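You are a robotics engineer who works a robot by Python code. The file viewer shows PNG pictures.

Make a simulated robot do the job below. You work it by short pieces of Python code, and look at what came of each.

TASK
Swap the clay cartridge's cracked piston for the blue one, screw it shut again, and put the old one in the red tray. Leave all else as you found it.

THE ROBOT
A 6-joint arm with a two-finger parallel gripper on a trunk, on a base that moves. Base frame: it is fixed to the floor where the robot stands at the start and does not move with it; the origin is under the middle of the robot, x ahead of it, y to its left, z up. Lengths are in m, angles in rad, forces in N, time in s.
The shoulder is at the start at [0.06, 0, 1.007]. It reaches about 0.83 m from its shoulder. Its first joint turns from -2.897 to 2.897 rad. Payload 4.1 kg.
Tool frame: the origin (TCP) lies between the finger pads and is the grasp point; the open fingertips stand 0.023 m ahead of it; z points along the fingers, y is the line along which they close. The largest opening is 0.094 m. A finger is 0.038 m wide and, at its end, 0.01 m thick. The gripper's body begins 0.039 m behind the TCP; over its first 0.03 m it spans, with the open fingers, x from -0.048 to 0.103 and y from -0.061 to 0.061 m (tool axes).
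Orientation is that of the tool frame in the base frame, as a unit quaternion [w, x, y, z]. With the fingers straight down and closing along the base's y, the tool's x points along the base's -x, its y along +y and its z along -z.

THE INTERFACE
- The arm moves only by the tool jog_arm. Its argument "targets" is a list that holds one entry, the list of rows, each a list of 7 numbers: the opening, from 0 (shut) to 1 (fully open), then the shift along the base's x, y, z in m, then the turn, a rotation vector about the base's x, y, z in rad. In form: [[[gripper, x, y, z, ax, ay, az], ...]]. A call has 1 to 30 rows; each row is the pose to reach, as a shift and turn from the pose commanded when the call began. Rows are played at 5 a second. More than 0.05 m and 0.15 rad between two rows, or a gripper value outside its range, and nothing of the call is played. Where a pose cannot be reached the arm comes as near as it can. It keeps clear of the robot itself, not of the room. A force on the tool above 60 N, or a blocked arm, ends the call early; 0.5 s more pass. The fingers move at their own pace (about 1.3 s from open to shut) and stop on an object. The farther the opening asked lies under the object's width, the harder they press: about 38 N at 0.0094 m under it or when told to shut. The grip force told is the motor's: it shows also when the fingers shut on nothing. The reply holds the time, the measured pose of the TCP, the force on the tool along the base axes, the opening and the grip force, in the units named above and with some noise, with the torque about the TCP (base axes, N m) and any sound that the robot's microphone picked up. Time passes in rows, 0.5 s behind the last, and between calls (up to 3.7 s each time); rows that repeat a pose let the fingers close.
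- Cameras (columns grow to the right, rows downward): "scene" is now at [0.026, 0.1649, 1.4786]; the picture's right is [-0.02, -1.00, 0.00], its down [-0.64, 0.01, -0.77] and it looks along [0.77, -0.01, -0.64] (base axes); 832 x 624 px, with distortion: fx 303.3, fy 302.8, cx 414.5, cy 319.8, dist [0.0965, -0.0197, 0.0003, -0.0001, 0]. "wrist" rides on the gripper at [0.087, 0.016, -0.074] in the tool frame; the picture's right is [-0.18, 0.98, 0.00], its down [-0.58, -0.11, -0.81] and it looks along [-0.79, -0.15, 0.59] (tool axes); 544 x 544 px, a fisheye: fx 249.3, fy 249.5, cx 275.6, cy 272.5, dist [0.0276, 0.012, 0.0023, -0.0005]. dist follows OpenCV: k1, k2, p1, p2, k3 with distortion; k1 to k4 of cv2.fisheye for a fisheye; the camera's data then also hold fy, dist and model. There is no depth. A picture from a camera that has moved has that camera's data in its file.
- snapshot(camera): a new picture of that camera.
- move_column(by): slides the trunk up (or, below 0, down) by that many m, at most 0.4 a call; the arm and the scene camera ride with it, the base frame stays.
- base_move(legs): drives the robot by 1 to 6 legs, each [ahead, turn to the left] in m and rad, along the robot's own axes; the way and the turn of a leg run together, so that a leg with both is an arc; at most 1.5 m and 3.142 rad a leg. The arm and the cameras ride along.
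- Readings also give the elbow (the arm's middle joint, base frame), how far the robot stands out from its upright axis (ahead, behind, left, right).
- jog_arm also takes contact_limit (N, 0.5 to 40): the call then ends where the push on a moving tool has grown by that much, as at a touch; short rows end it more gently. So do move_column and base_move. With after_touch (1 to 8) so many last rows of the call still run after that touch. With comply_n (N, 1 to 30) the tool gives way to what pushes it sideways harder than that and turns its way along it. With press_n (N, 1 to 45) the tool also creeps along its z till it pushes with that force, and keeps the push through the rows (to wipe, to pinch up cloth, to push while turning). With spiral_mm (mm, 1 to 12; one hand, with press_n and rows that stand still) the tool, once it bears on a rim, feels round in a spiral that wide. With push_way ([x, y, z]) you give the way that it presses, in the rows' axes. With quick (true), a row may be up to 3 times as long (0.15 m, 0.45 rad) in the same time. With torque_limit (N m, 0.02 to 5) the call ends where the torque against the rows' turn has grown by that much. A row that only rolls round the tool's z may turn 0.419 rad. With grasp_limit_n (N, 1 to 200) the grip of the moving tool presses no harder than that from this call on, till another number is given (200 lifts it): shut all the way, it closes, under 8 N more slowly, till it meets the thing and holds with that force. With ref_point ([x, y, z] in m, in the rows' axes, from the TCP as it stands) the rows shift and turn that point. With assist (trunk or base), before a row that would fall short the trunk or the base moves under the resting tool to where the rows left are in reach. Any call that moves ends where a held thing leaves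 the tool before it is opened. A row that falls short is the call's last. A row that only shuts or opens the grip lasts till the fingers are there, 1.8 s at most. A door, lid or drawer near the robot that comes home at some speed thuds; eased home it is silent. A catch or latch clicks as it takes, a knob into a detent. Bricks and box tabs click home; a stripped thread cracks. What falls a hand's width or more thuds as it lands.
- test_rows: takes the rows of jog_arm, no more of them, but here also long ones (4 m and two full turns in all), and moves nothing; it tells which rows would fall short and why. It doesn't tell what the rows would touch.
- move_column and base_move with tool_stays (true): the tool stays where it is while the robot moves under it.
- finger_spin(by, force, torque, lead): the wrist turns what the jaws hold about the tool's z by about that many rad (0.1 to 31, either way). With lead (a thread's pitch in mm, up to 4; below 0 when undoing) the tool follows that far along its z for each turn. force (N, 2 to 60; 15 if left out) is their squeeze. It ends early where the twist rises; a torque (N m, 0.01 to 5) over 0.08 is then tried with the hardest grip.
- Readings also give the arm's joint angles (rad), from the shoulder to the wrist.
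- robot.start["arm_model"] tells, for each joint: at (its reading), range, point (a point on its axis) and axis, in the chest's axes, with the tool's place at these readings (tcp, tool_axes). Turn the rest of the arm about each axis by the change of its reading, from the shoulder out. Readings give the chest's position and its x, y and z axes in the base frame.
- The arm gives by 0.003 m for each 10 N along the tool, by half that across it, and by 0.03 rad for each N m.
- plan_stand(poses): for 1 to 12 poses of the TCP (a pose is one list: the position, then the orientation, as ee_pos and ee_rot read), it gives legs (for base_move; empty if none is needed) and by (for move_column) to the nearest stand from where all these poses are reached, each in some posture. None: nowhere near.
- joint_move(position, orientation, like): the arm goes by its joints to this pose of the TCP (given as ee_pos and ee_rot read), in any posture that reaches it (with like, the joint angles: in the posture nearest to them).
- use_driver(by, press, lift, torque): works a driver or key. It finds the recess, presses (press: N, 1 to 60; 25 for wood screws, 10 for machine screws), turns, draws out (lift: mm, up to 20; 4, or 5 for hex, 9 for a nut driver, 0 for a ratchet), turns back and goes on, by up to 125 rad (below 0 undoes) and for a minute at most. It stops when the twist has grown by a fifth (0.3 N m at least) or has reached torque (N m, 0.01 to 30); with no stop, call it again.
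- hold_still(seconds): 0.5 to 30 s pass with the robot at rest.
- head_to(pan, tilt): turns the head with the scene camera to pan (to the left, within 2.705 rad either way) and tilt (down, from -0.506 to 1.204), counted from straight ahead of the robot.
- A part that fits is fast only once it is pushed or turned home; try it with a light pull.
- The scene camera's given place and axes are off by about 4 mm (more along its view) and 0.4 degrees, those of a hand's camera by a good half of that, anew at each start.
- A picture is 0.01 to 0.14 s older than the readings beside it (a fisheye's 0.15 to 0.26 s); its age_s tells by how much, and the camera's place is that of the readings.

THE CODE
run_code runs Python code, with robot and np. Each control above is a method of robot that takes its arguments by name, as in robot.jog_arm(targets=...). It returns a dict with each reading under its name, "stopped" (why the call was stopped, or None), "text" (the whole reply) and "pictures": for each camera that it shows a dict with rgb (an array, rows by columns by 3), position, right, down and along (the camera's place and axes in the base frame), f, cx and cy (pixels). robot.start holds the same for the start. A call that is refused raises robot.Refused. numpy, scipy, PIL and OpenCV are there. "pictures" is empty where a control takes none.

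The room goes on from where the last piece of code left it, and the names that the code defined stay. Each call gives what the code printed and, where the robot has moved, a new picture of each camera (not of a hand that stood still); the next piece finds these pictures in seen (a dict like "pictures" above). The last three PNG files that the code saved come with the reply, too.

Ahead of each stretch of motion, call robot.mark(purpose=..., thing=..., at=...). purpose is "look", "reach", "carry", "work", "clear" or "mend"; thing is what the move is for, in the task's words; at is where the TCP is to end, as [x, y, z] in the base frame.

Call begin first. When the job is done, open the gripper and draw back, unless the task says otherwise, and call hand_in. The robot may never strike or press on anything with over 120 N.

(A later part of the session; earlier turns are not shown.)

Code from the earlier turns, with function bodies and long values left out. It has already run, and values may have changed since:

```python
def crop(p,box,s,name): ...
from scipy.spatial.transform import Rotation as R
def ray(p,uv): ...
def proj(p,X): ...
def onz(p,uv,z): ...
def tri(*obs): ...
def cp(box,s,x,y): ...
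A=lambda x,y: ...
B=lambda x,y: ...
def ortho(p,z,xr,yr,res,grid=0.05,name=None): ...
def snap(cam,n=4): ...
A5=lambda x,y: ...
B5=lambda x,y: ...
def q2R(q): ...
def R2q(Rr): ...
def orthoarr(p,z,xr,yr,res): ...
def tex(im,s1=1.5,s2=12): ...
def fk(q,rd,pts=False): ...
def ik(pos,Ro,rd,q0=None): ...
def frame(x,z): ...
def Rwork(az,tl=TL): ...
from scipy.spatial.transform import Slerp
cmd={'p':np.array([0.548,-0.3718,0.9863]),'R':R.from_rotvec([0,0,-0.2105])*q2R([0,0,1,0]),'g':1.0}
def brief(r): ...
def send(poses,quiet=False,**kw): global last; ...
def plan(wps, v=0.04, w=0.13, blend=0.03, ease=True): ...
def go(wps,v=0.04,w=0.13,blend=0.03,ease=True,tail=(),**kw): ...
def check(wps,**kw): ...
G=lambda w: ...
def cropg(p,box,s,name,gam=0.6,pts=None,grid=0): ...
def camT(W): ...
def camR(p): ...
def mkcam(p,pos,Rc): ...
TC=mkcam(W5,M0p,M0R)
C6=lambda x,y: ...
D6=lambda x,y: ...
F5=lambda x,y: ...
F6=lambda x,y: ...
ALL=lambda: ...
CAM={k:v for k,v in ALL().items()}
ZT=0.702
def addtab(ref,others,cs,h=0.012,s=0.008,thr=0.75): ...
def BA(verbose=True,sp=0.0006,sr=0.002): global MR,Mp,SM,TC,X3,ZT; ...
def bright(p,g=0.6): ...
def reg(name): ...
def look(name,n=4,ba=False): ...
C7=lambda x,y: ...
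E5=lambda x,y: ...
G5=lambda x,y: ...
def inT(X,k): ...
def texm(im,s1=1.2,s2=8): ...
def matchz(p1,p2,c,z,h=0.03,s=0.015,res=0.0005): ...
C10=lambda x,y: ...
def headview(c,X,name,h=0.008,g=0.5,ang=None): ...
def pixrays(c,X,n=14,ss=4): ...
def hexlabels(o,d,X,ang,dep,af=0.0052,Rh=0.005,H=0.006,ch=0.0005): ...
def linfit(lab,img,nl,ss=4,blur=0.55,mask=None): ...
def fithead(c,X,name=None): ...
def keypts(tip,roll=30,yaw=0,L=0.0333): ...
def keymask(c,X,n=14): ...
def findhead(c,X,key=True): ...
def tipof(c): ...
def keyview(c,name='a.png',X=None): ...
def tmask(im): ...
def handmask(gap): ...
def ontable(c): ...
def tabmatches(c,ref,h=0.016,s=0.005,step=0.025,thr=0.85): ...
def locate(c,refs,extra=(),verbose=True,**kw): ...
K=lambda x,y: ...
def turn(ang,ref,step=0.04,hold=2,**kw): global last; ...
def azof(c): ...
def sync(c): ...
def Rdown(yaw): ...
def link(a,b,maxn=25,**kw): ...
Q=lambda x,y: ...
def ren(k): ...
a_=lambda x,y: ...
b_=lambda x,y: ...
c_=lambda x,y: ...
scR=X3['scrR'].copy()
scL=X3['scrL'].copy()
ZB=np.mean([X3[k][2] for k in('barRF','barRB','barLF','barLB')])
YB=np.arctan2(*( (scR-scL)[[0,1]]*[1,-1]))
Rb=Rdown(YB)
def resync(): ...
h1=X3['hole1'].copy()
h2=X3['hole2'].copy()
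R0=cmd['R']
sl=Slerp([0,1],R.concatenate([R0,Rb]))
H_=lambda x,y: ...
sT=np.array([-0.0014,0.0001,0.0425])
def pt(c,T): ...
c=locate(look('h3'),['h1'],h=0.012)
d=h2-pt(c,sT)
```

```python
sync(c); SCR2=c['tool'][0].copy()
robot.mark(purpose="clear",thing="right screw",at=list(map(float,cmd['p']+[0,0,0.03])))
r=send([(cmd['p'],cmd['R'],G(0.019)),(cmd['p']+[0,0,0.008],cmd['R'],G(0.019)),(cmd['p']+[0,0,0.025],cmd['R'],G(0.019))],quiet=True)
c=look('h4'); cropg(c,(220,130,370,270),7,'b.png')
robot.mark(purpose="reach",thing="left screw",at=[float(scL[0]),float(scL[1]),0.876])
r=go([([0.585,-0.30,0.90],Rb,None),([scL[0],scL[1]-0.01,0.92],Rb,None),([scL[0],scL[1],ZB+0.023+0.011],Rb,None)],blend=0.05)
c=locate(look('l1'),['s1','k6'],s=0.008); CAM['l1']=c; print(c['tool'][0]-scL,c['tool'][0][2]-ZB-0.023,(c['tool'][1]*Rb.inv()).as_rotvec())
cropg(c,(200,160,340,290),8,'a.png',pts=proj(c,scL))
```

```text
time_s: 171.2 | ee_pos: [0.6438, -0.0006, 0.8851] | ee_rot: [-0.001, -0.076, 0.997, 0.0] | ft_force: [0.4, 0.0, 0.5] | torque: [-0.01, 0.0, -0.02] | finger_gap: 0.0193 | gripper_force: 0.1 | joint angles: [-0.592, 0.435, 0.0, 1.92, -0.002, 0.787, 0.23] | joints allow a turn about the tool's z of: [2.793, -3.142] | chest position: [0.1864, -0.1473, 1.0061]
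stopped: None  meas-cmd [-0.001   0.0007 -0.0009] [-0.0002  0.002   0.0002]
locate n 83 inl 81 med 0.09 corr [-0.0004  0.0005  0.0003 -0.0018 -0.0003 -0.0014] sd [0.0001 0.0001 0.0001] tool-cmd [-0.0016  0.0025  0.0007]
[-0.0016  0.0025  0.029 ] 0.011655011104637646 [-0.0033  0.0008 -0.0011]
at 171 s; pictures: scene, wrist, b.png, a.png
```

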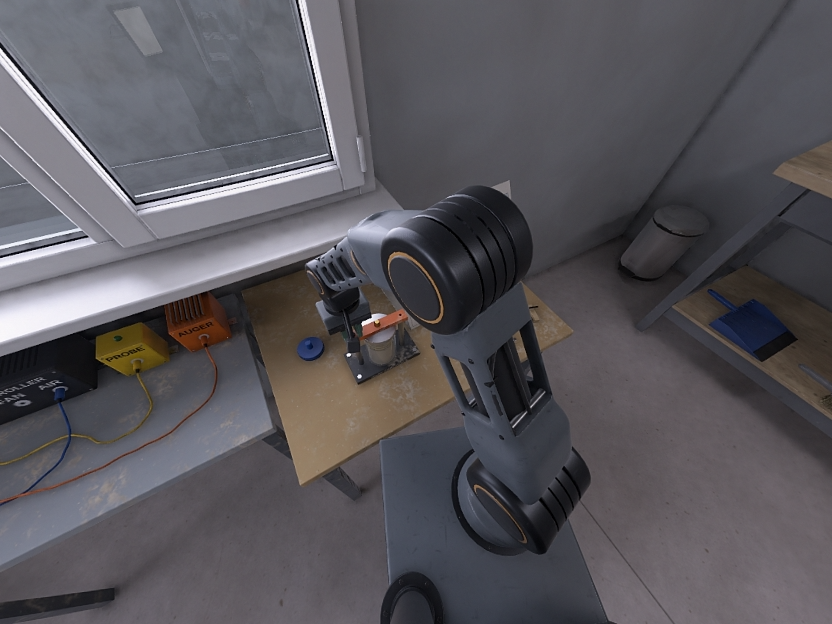

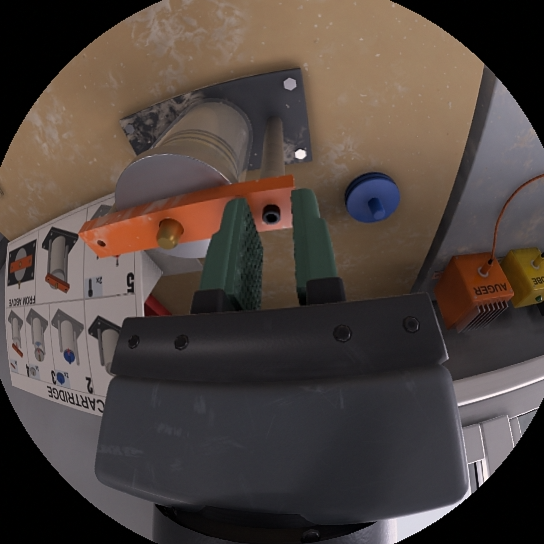

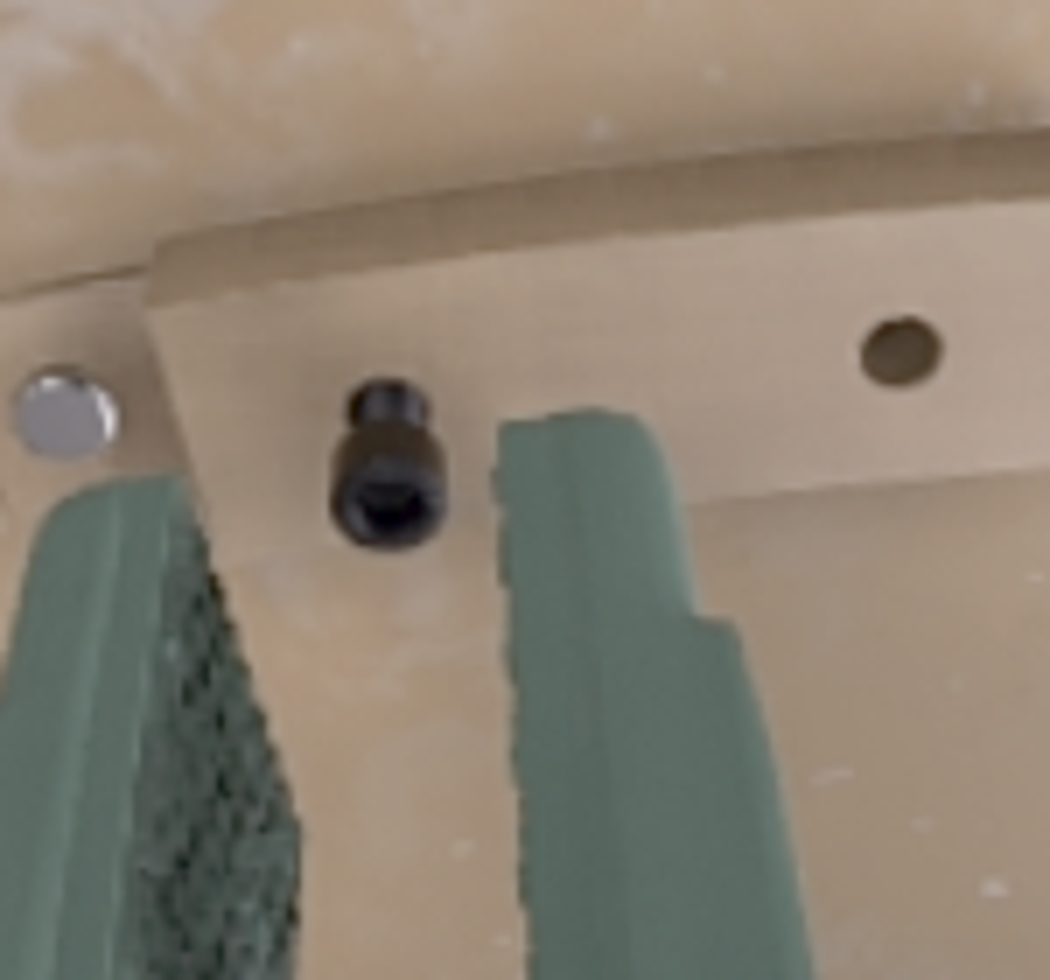

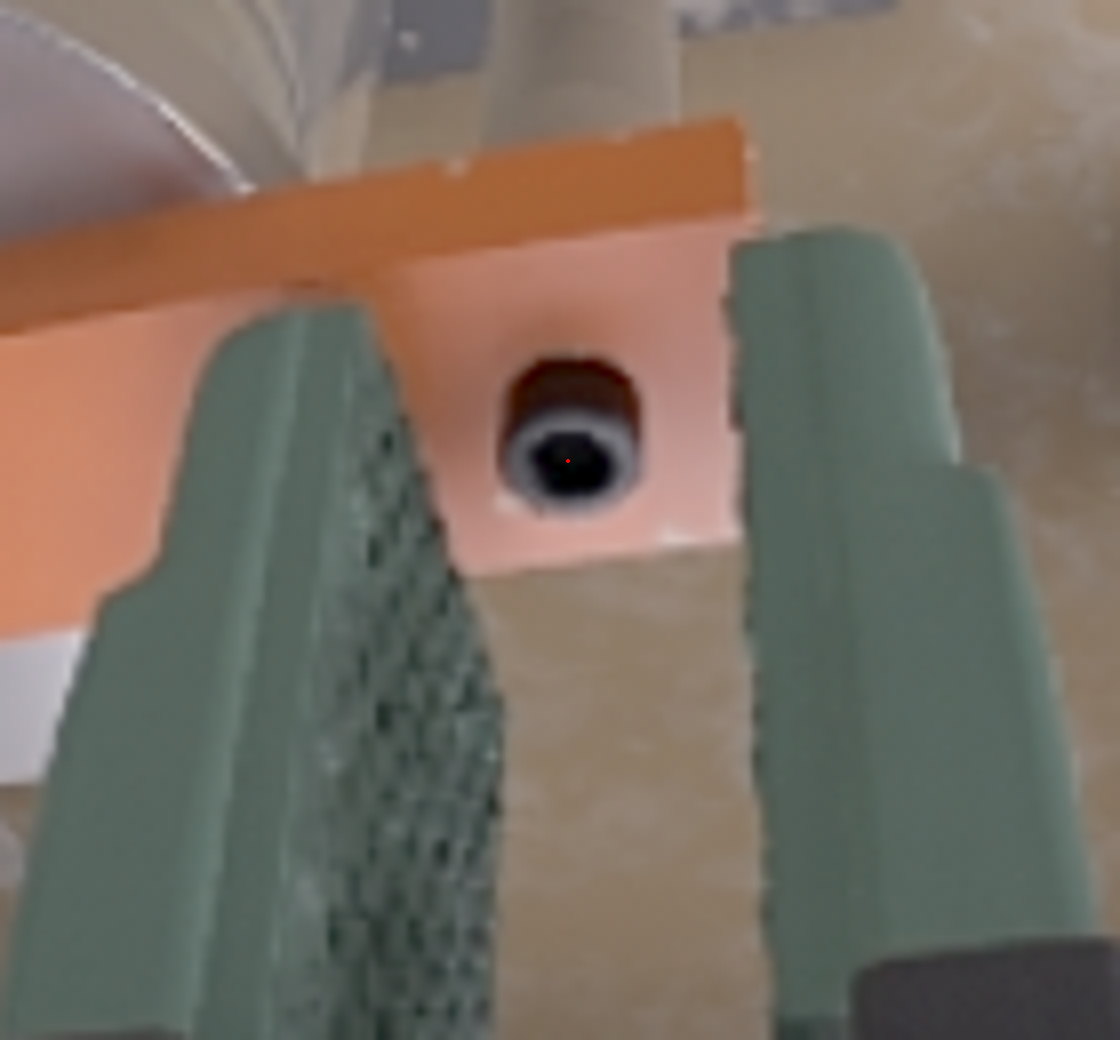

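```python
cropg(c,(110,240,210,330),9,'c.png'); print(onz(c,(150,295),ZT),onz(c,(172,314),ZT))
tgt=np.array([scL[0],scL[1],ZB+0.023+0.0012])
r=go([(cmd['p']+tgt-c['tool'][0],Rb,None)],v=0.006)
c=locate(look('l2'),['l1']); CAM['l2']=c; d=tgt-c['tool'][0]; print(d)
if np.abs(d).max()>0.0012: r=send([(cmd['p']+d*0.8,Rb,cmd['g'])])
robot.mark(purpose="work",thing="left screw (undo)",at=[float(scL[0]),float(scL[1]),0.885])
r=robot.finger_spin(by=-31,force=20,lead=-1.0); last=r; brief(r); resync()
c=locate(look('l3'),['l1','k6'],s=0.008); CAM['l3']=c; print(c['tool'][0]-scL)
cropg(c,(220,170,330,270),9,'a.png',pts=proj(c,[scL,scL+[0,0,0.0044]]))
```

```text
[ 0.987  -0.2873  0.6994] [ 1.0767 -0.2686  0.6994]
time_s: 172.5 | ee_pos: [0.6457, -0.004, 0.876] | ee_rot: [-0.001, -0.076, 0.997, 0.0] | ft_force: [-0.3, 0.6, -0.3] | torque: [0.0, 0.01, 0.0] | finger_gap: 0.0193 | gripper_force: 0.0 | joint angles: [-0.579, 0.457, 0.0, 1.923, -0.002, 0.761, 0.218] | joints allow a turn about the tool's z of: [2.793, -3.142] | chest position: [0.1865, -0.1474, 1.0061]
stopped: None  meas-cmd [-0.0007 -0.0002  0.0005] [-0.0002  0.002   0.0002]
locate n 85 inl 85 med 0.07 corr [ 0.0001 -0.001   0.0018 -0.001   0.0009 -0.0004] sd [0.0001 0.0001 0.    ] tool-cmd [-0.0011  0.0012  0.0011]
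[-0.0005  0.0013 -0.0004]
time_s: 173.0 | ee_pos: [0.6463, -0.0033, 0.8764] | ee_rot: [-0.001, -0.076, 0.997, 0.0] | ft_force: [0.9, 0.7, -0.1] | torque: [-0.04, -0.01, 0.02] | finger_gap: 0.0193 | gripper_force: 0.1 | joint angles: [-0.583, 0.456, 0.0, 1.92, -0.002, 0.764, 0.222] | joints allow a turn about the tool's z of: [2.793, -3.142] | chest position: [0.1865, -0.1473, 1.0061]
stopped: None  meas-cmd [ 0.0003 -0.0006  0.0012] [-0.0002  0.002   0.0002]
time_s: 231.7 | ee_pos: [0.6457, -0.0015, 0.8817] | ee_rot: [0.002, 0.997, -0.08, 0.005] | ft_force: [0.2, 0.0, -0.8] | mean force: [0.12, -0.3, -3.06] | torque: [-0.03, 0.0, 0.0] | finger_gap: 0.0164 | gripper_force: 0.1 | joint angles: [-0.586, 0.438, 0.0, 1.923, -0.009, 0.77, -2.599] | chest position: [0.1866, -0.1473, 1.0062] | fingers rolled: -27.925 | strokes: 10
locate n 25 inl 25 med 0.06 corr [ 0.0015  0.0005  0.0005 -0.0016  0.0048  0.0026] sd [0.0004 0.0004 0.0005] tool-cmd [0.0008 0.0005 0.0013]
[0.0017 0.0003 0.0253]
at 232 s; pictures: scene, wrist, c.png, a.png
```

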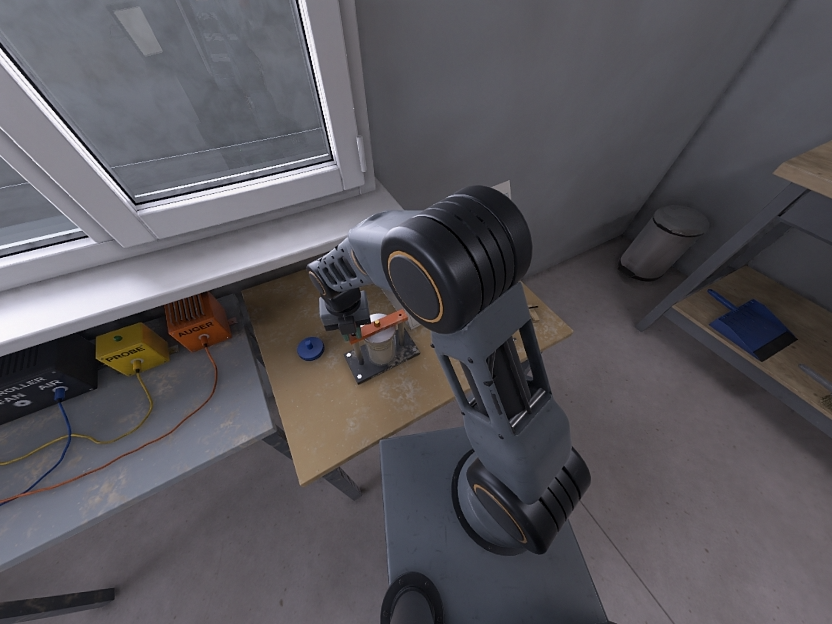

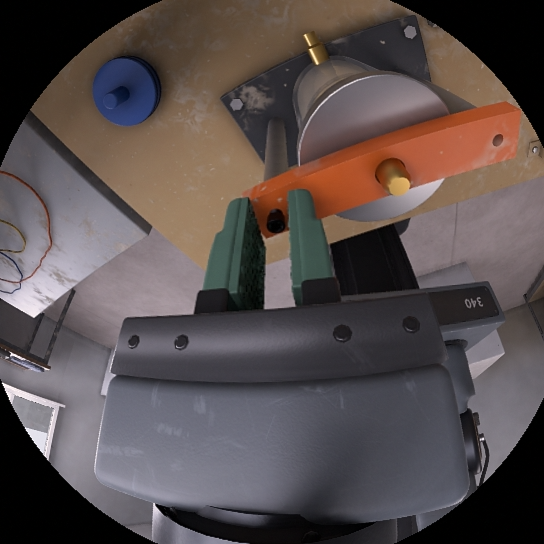

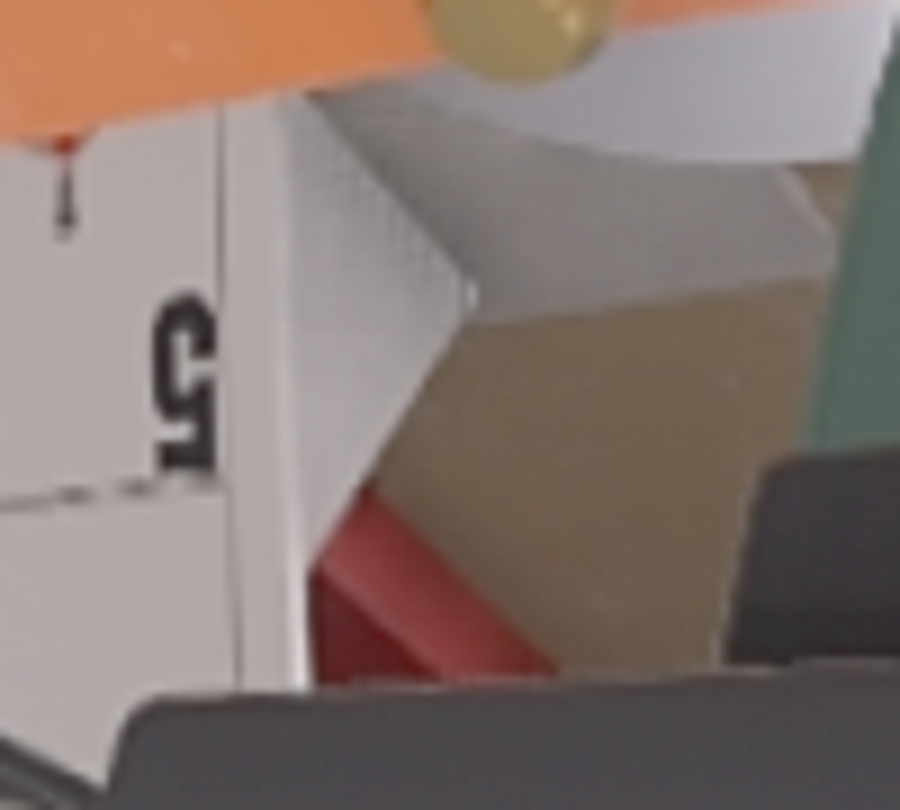

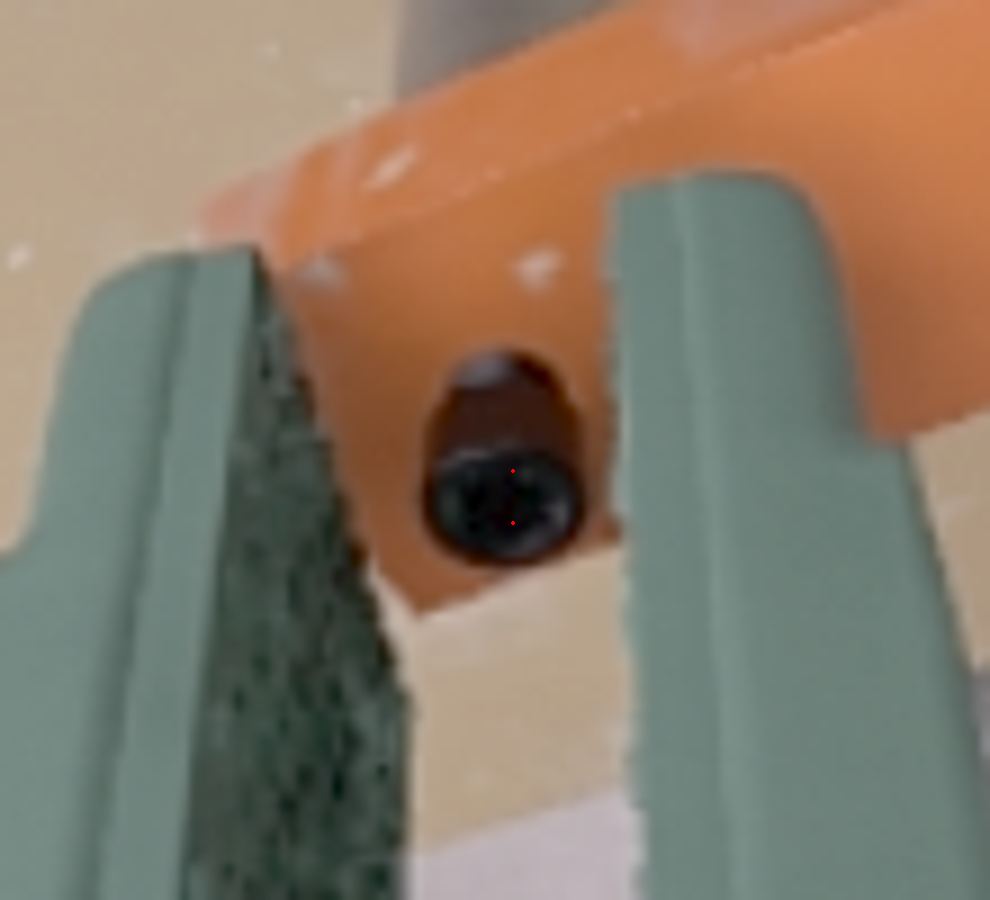

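```python
r=send([(cmd['p']-[0,0,0.0025],cmd['R'],cmd['g'])],quiet=True)
r=robot.finger_spin(by=-31,force=20,lead=-1.0); last=r; brief(r); print(r['stopped']); resync()
c=locate(look('l4'),['l1','k6','s4','k7'],s=0.008); CAM['l4']=c; print(c['tool'][0]-scL,inT([scL[0],scL[1],0.846],'l4'))
cropg(c,(220,150,330,270),9,'a.png')
```

```text
time_s: 249.8 | ee_pos: [0.6454, -0.0026, 0.8852] | ee_rot: [0.0, 0.997, -0.079, 0.003] | ft_force: [-0.8, -0.4, 0.6] | torque: [0.02, 0.0, 0.01] | finger_gap: 0.0085 | gripper_force: 26.9 | joint angles: [-0.585, 0.431, 0.0, 1.925, -0.005, 0.78, -2.606] | chest position: [0.1865, -0.1474, 1.0061] | fingers rolled: -6.283 | strokes: 3 | stopped: it has come off its thread and is still held
it has come off its thread and is still held
locate n 48 inl 47 med 0.09 corr [0.0004 0.0005 0.0008 0.0004 0.0033 0.0013] sd [0.0004 0.0001 0.0001] tool-cmd [-0.0001  0.0009  0.0007]
[ 0.0005 -0.0004  0.0283] [-0.0008 -0.0003  0.0399]
at 250 s; pictures: scene, wrist, a.png
```

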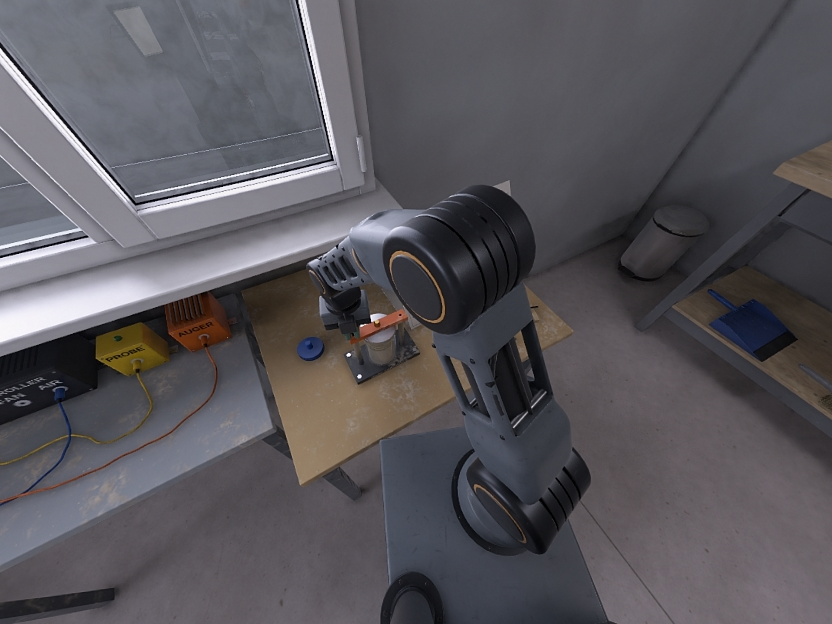

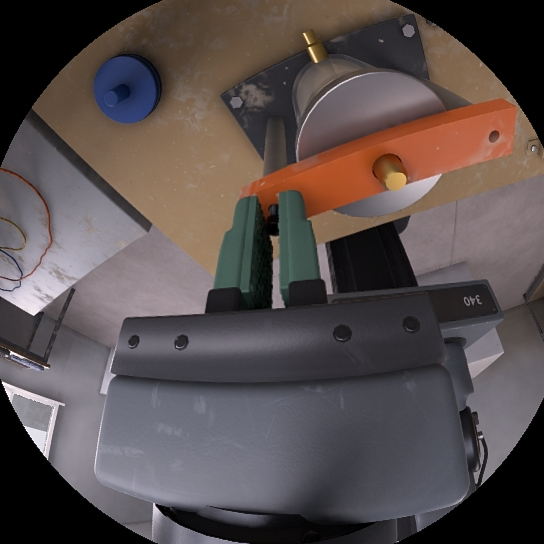

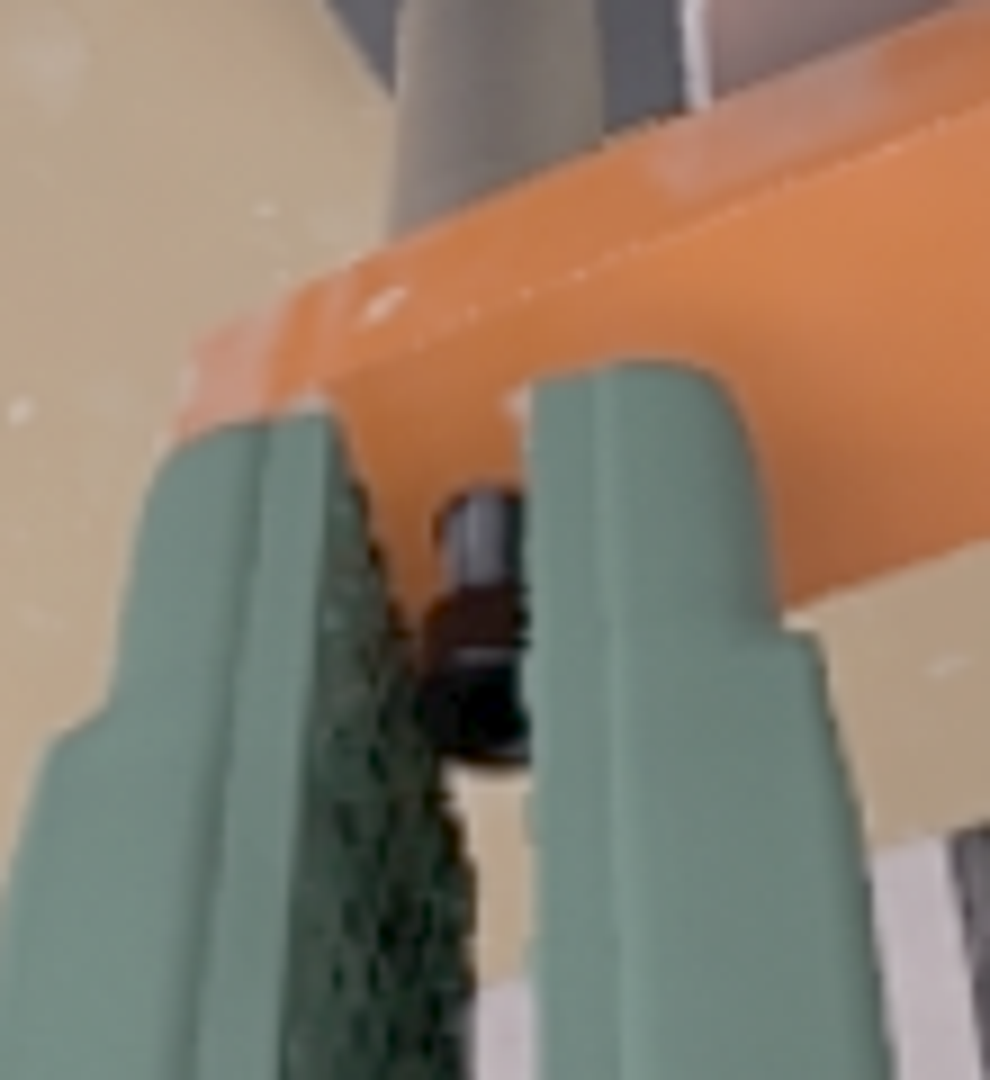

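```python
sync(c); cmd['g']=0
robot.mark(purpose="carry",thing="left screw to the holding block",at=[float(h1[0]),float(h1[1]),0.743])
sl=Slerp([0,1],R.concatenate([cmd['R'],Rb])); print((Rb*cmd['R'].inv()).as_rotvec())
sT=np.array([-0.0006,0,0.0425])
r=go([(cmd['p']+[0,0,0.022],None,0)],v=0.008)
r=go([([0.595,-0.08,0.915],sl([0.35])[0],0),(h1+[0,0.03,0.12],sl([0.9])[0],0),(h1+[0,0,0.0425+0.006],Rb,0)],w=0.148,blend=0.05)
c=locate(look('h5'),['h1'],h=0.012,step=0.02,s=0.008); CAM['h5']=c; print(h1-pt(c,sT))
cropg(c,(180,150,330,270),9,'a.png',pts=np.vstack([proj(c,[h1,h2]),proj(TC,sT)]))
```

```text
[ 0.0082 -0.0003 -2.8318]
time_s: 251.1 | ee_pos: [0.644, -0.0039, 0.9085] | ee_rot: [0.0, 0.997, -0.079, 0.003] | ft_force: [0.6, 1.3, 0.2] | torque: [-0.01, 0.02, 0.01] | finger_gap: 0.0085 | gripper_force: 26.9 | joint angles: [-0.585, 0.384, 0.0, 1.913, -0.005, 0.838, -2.608] | joints allow a turn about the tool's z of: [5.585, -0.349] | chest position: [0.1864, -0.1474, 1.0061]
stopped: None  meas-cmd [-0.0013 -0.0022  0.0006] [ 0.0006 -0.0003 -0.0003]
time_s: 255.9 | ee_pos: [0.5594, -0.3672, 0.7609] | ee_rot: [0.002, -0.077, 0.997, 0.0] | ft_force: [-0.2, 0.1, 0.2] | torque: [0.0, 0.01, -0.01] | finger_gap: 0.0085 | gripper_force: 26.6 | joint angles: [0.375, 0.634, 0.0, 2.121, 0.005, 0.386, -0.745] | joints allow a turn about the tool's z of: [3.665, -2.269] | chest position: [0.1864, -0.1475, 1.0062]
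stopped: None  meas-cmd [ 0.0015 -0.0028  0.0002] [ 0.0003 -0.004   0.0021]
locate n 68 inl 68 med 0.05 corr [ 0.0016  0.0009  0.0009  0.0007 -0.0003  0.0042] sd [0. 0. 0.] tool-cmd [0.0013 0.0001 0.002 ]
[-0.0019 -0.0002 -0.008 ]
at 256 s; pictures: scene, wrist, a.png
```

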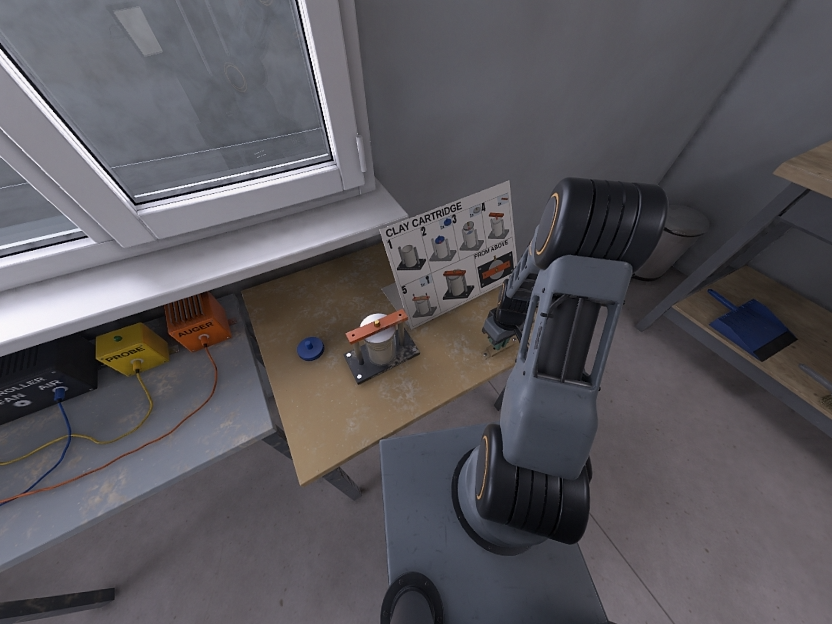

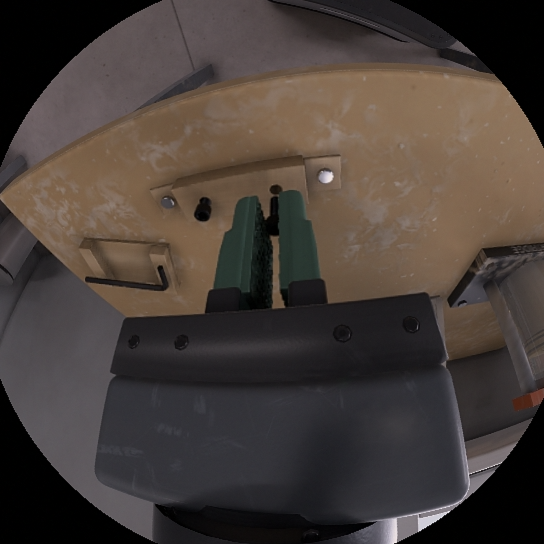

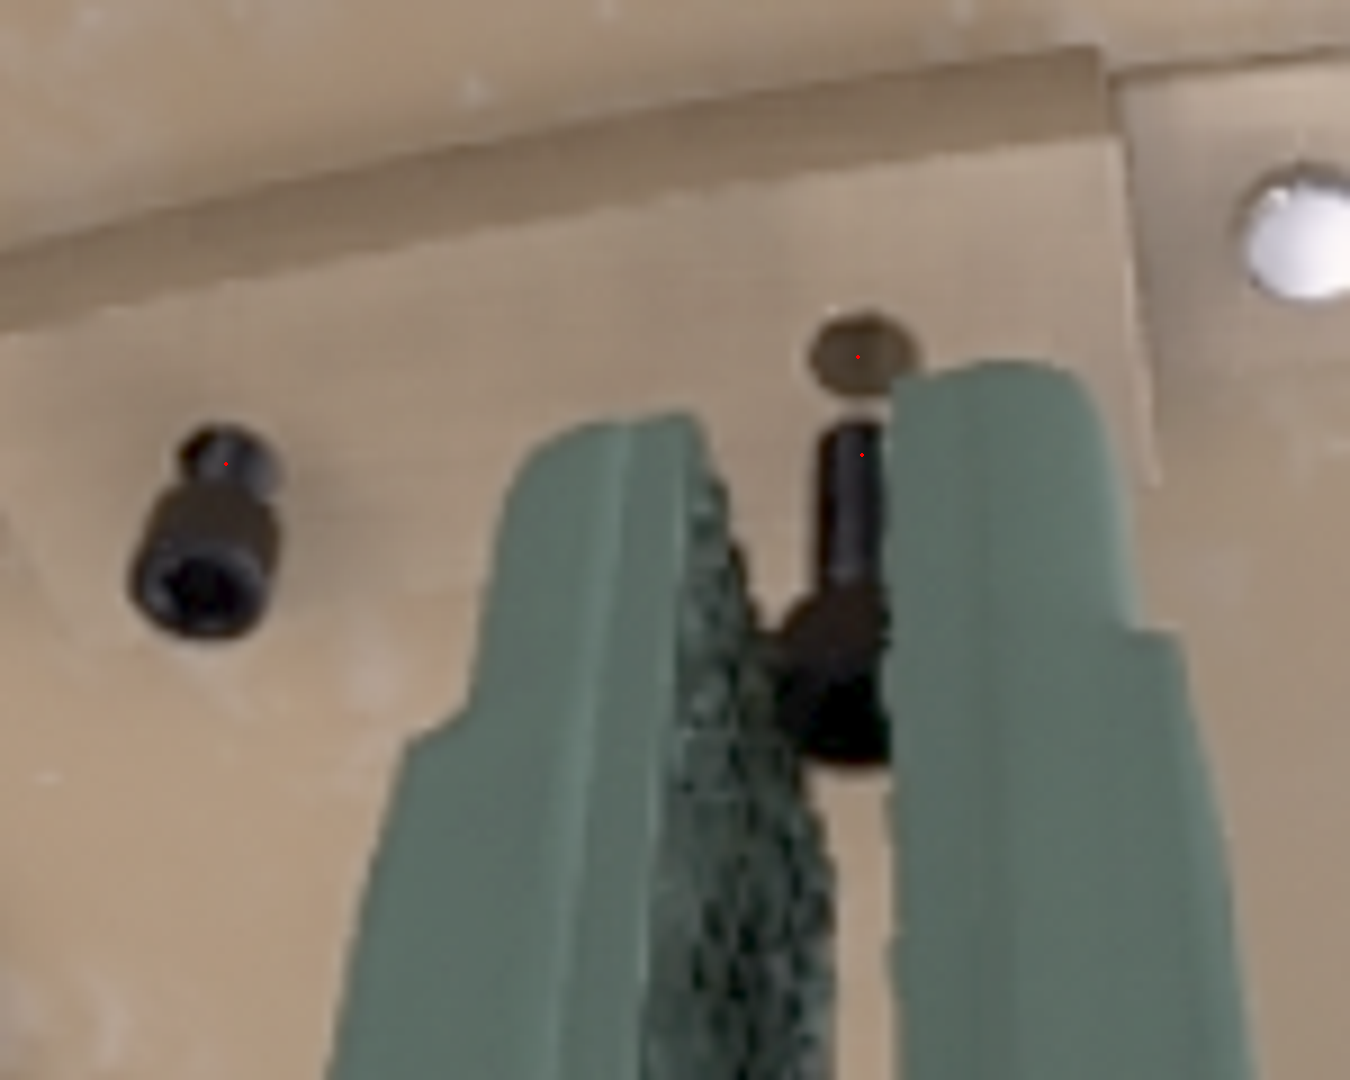

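```python
sT=np.array([-0.0003,0,0.0425]); d=h1-pt(c,sT)
r=go([(cmd['p']+d+[0,0,0.002],Rb,0)],v=0.006)
c=locate(look('h6'),['h1'],h=0.012); d=h1-pt(c,sT); print(d)
r=go([(cmd['p']+[d[0]*.8,d[1]*.8,-0.0005],Rb,0),(cmd['p']+d*[.8,.8,1]-[0,0,0.012],Rb,0)],v=0.002,ease=False,blend=0,contact_limit=3)
c=locate(look('h7'),['h1'],h=0.012); CAM['h7']=c; d=h1-pt(c,sT); print(d)
cropg(c,(180,150,330,270),9,'a.png',pts=proj(c,[h1,h2]))
```

```text
time_s: 256.8 | ee_pos: [0.5575, -0.3651, 0.756] | ee_rot: [0.002, -0.078, 0.997, -0.001] | ft_force: [0.2, 0.5, -0.3] | torque: [0.02, -0.03, 0.0] | finger_gap: 0.0085 | gripper_force: 26.7 | joint angles: [0.375, 0.651, 0.0, 2.122, 0.003, 0.365, -0.747] | joints allow a turn about the tool's z of: [3.665, -2.269] | chest position: [0.1864, -0.1474, 1.0062]
stopped: None  meas-cmd [ 0.0012 -0.0006  0.0014] [-0.0017 -0.0041  0.0041]
locate n 42 inl 42 med 0.05 corr [-0.0002 -0.0006  0.0004  0.0004  0.0011 -0.0011] sd [0.     0.0001 0.    ] tool-cmd [ 0.0011 -0.0007  0.0009]
[ 0.0001  0.0009 -0.0009]
time_s: 258.4 | ee_pos: [0.5571, -0.3658, 0.7466] | ee_rot: [0.0, -0.075, 0.997, 0.0] | ft_force: [2.1, 0.4, 0.1] | torque: [-0.02, -0.06, 0.01] | finger_gap: 0.0085 | gripper_force: 27.3 | joint angles: [0.377, 0.674, 0.0, 2.115, 0.002, 0.353, -0.738] | joints allow a turn about the tool's z of: [3.665, -2.269] | chest position: [0.1866, -0.1475, 1.0061] | stopped in row 6: the force on the tool changed by as much as was asked; the commanded pose now lies on the row's line, as far along as the tool got
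stopped: stopped in row 6: the force on the tool changed by as much as was asked; the commanded pose now lies on the row's line, as far along as the tool got  meas-cmd [0. 0. 0.] [ 0.     -0.     -0.0018]
locate n 39 inl 39 med 0.09 corr [ 0.0005 -0.0009  0.0007 -0.0015  0.0002 -0.001 ] sd [0. 0. 0.] tool-cmd [-0.0006  0.0008  0.0002]
[0.0012 0.0006 0.0079]
at 258 s; pictures: scene, wrist, a.png
```

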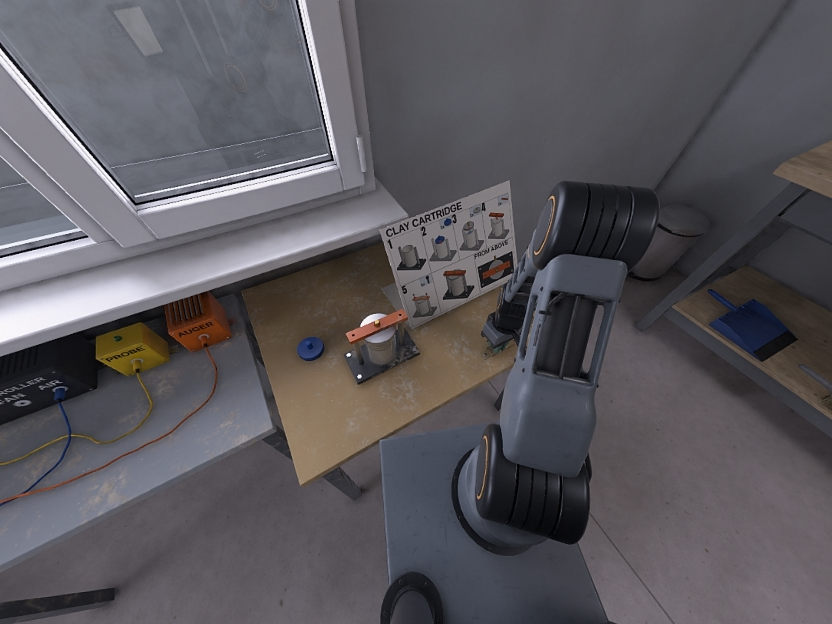

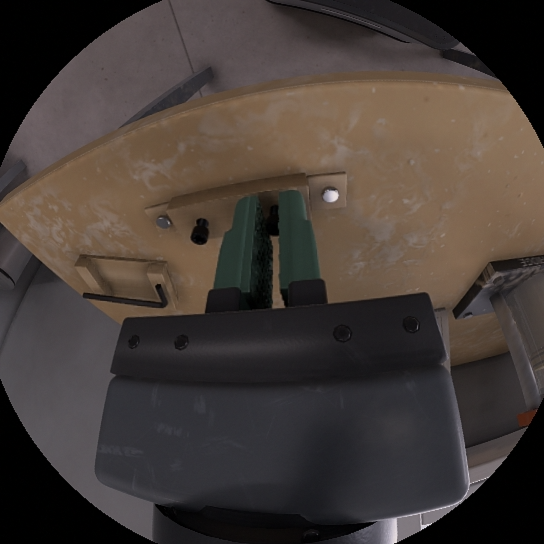

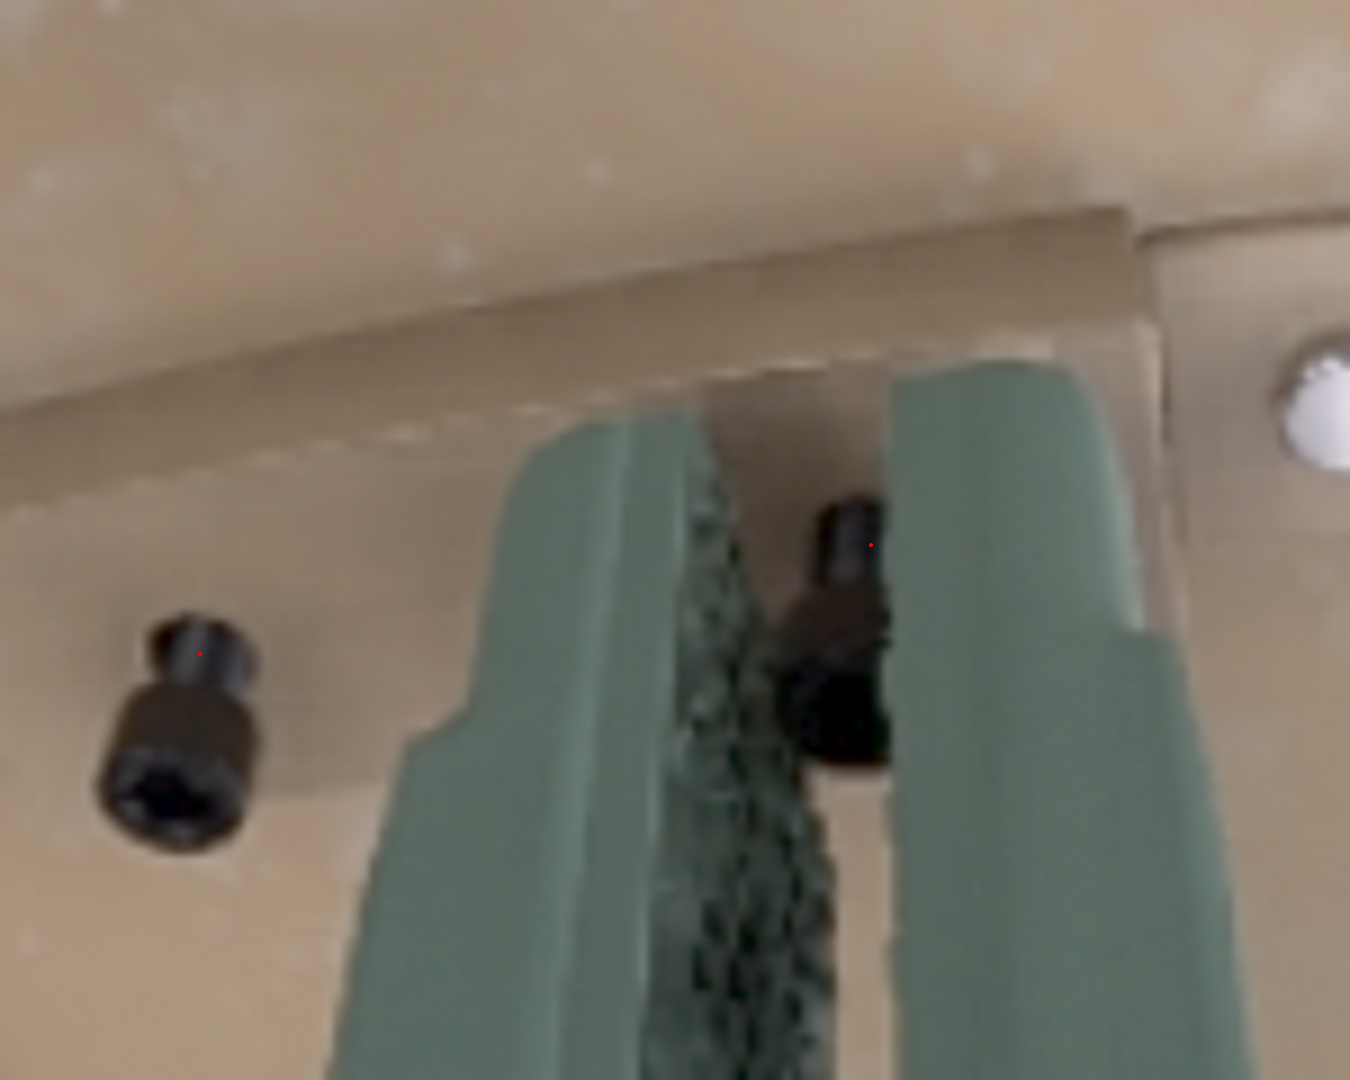

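```python
sync(c); p1=cmd['p']+[0.001,0.0005,-0.003]
r=send([(p1,cmd['R'],0),(p1,cmd['R'],0)],quiet=True)
robot.mark(purpose="clear",thing="left screw",at=list(map(float,p1+[0,0,0.025])))
r=send([(p1,cmd['R'],G(0.019)),(p1+[0,0,0.008],cmd['R'],G(0.019)),(p1+[0,0,0.025],cmd['R'],G(0.019))])
c=locate(look('h8'),['h1'],h=0.012); CAM['h8']=c; cropg(c,(180,130,330,270),7,'b.png')
CC3=(scL+scR)/2; CC=CC3[:2].copy(); print(CC,X3['fit'])
Rbar=Rdown(YB-np.pi/2); sl=Slerp([0,1],R.concatenate([Rb,Rbar])); sync(c)
robot.mark(purpose="reach",thing="clamp bar",at=[float(CC[0]),float(CC[1]),0.866])
r=go([([0.585,-0.29,0.89],sl([0.4])[0],G(0.03)),([CC[0],CC[1]-0.01,0.925],sl([0.97])[0],G(0.044)),([CC[0],CC[1],ZB+0.023+0.015],Rbar,None)],blend=0.05)
c=locate(look('b1'),['s1','l1','W5'],s=0.008); CAM['b1']=c; print(c['tool'][0]-CC3,(c['tool'][1]*Rbar.inv()).as_rotvec())
cropg(c,(200,60,350,300),5,'a.png',pts=proj(c,[X3[k] for k in('fit','barLF','barLB','barRF','barRB')]+[[*scL[:2],ZB],[*scR[:2],ZB]]))
```

```text
time_s: 260.5 | ee_pos: [0.5566, -0.3657, 0.7686] | ee_rot: [-0.001, -0.075, 0.997, 0.0] | ft_force: [0.7, -0.6, 0.8] | torque: [0.01, -0.02, -0.01] | finger_gap: 0.0191 | gripper_force: 0.0 | joint angles: [0.375, 0.609, 0.0, 2.131, 0.0, 0.405, -0.735] | joints allow a turn about the tool's z of: [3.665, -2.269] | chest position: [0.1866, -0.1476, 1.0061]
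stopped: None  meas-cmd [-0.0009 -0.0012 -0.0002] [-0.0009  0.0003  0.0011]
locate n 43 inl 41 med 0.06 corr [ 0.0009  0.     -0.0014 -0.0011 -0.0023  0.0006] sd [0.0001 0.0001 0.    ] tool-cmd [-0.0013 -0.0004 -0.0006]
[ 0.6542 -0.0627] [ 0.6542 -0.0626  0.8645]
time_s: 264.0 | ee_pos: [0.6542, -0.0618, 0.8923] | ee_rot: [0.001, 0.648, 0.762, -0.001] | ft_force: [-0.4, 0.4, 0.1] | torque: [0.01, -0.03, 0.01] | finger_gap: 0.0444 | gripper_force: 0.0 | joint angles: [-0.447, 0.398, 0.0, 1.953, -0.002, 0.789, 1.648] | joints allow a turn about the tool's z of: [1.222, -4.538] | chest position: [0.1865, -0.1474, 1.0061]
stopped: None  meas-cmd [-0.      0.0009  0.0023] [-0.0028 -0.0002  0.0093]
locate n 31 inl 26 med 0.14 corr [-0.0008  0.0007  0.0005 -0.0007  0.0012  0.0013] sd [0.0004 0.0002 0.0002] tool-cmd [-0.0007  0.0032  0.0017]
[-0.0007  0.0032  0.0344] [-0.0026  0.0004  0.0095]
at 264 s; pictures: scene, wrist, b.png, a.png
```

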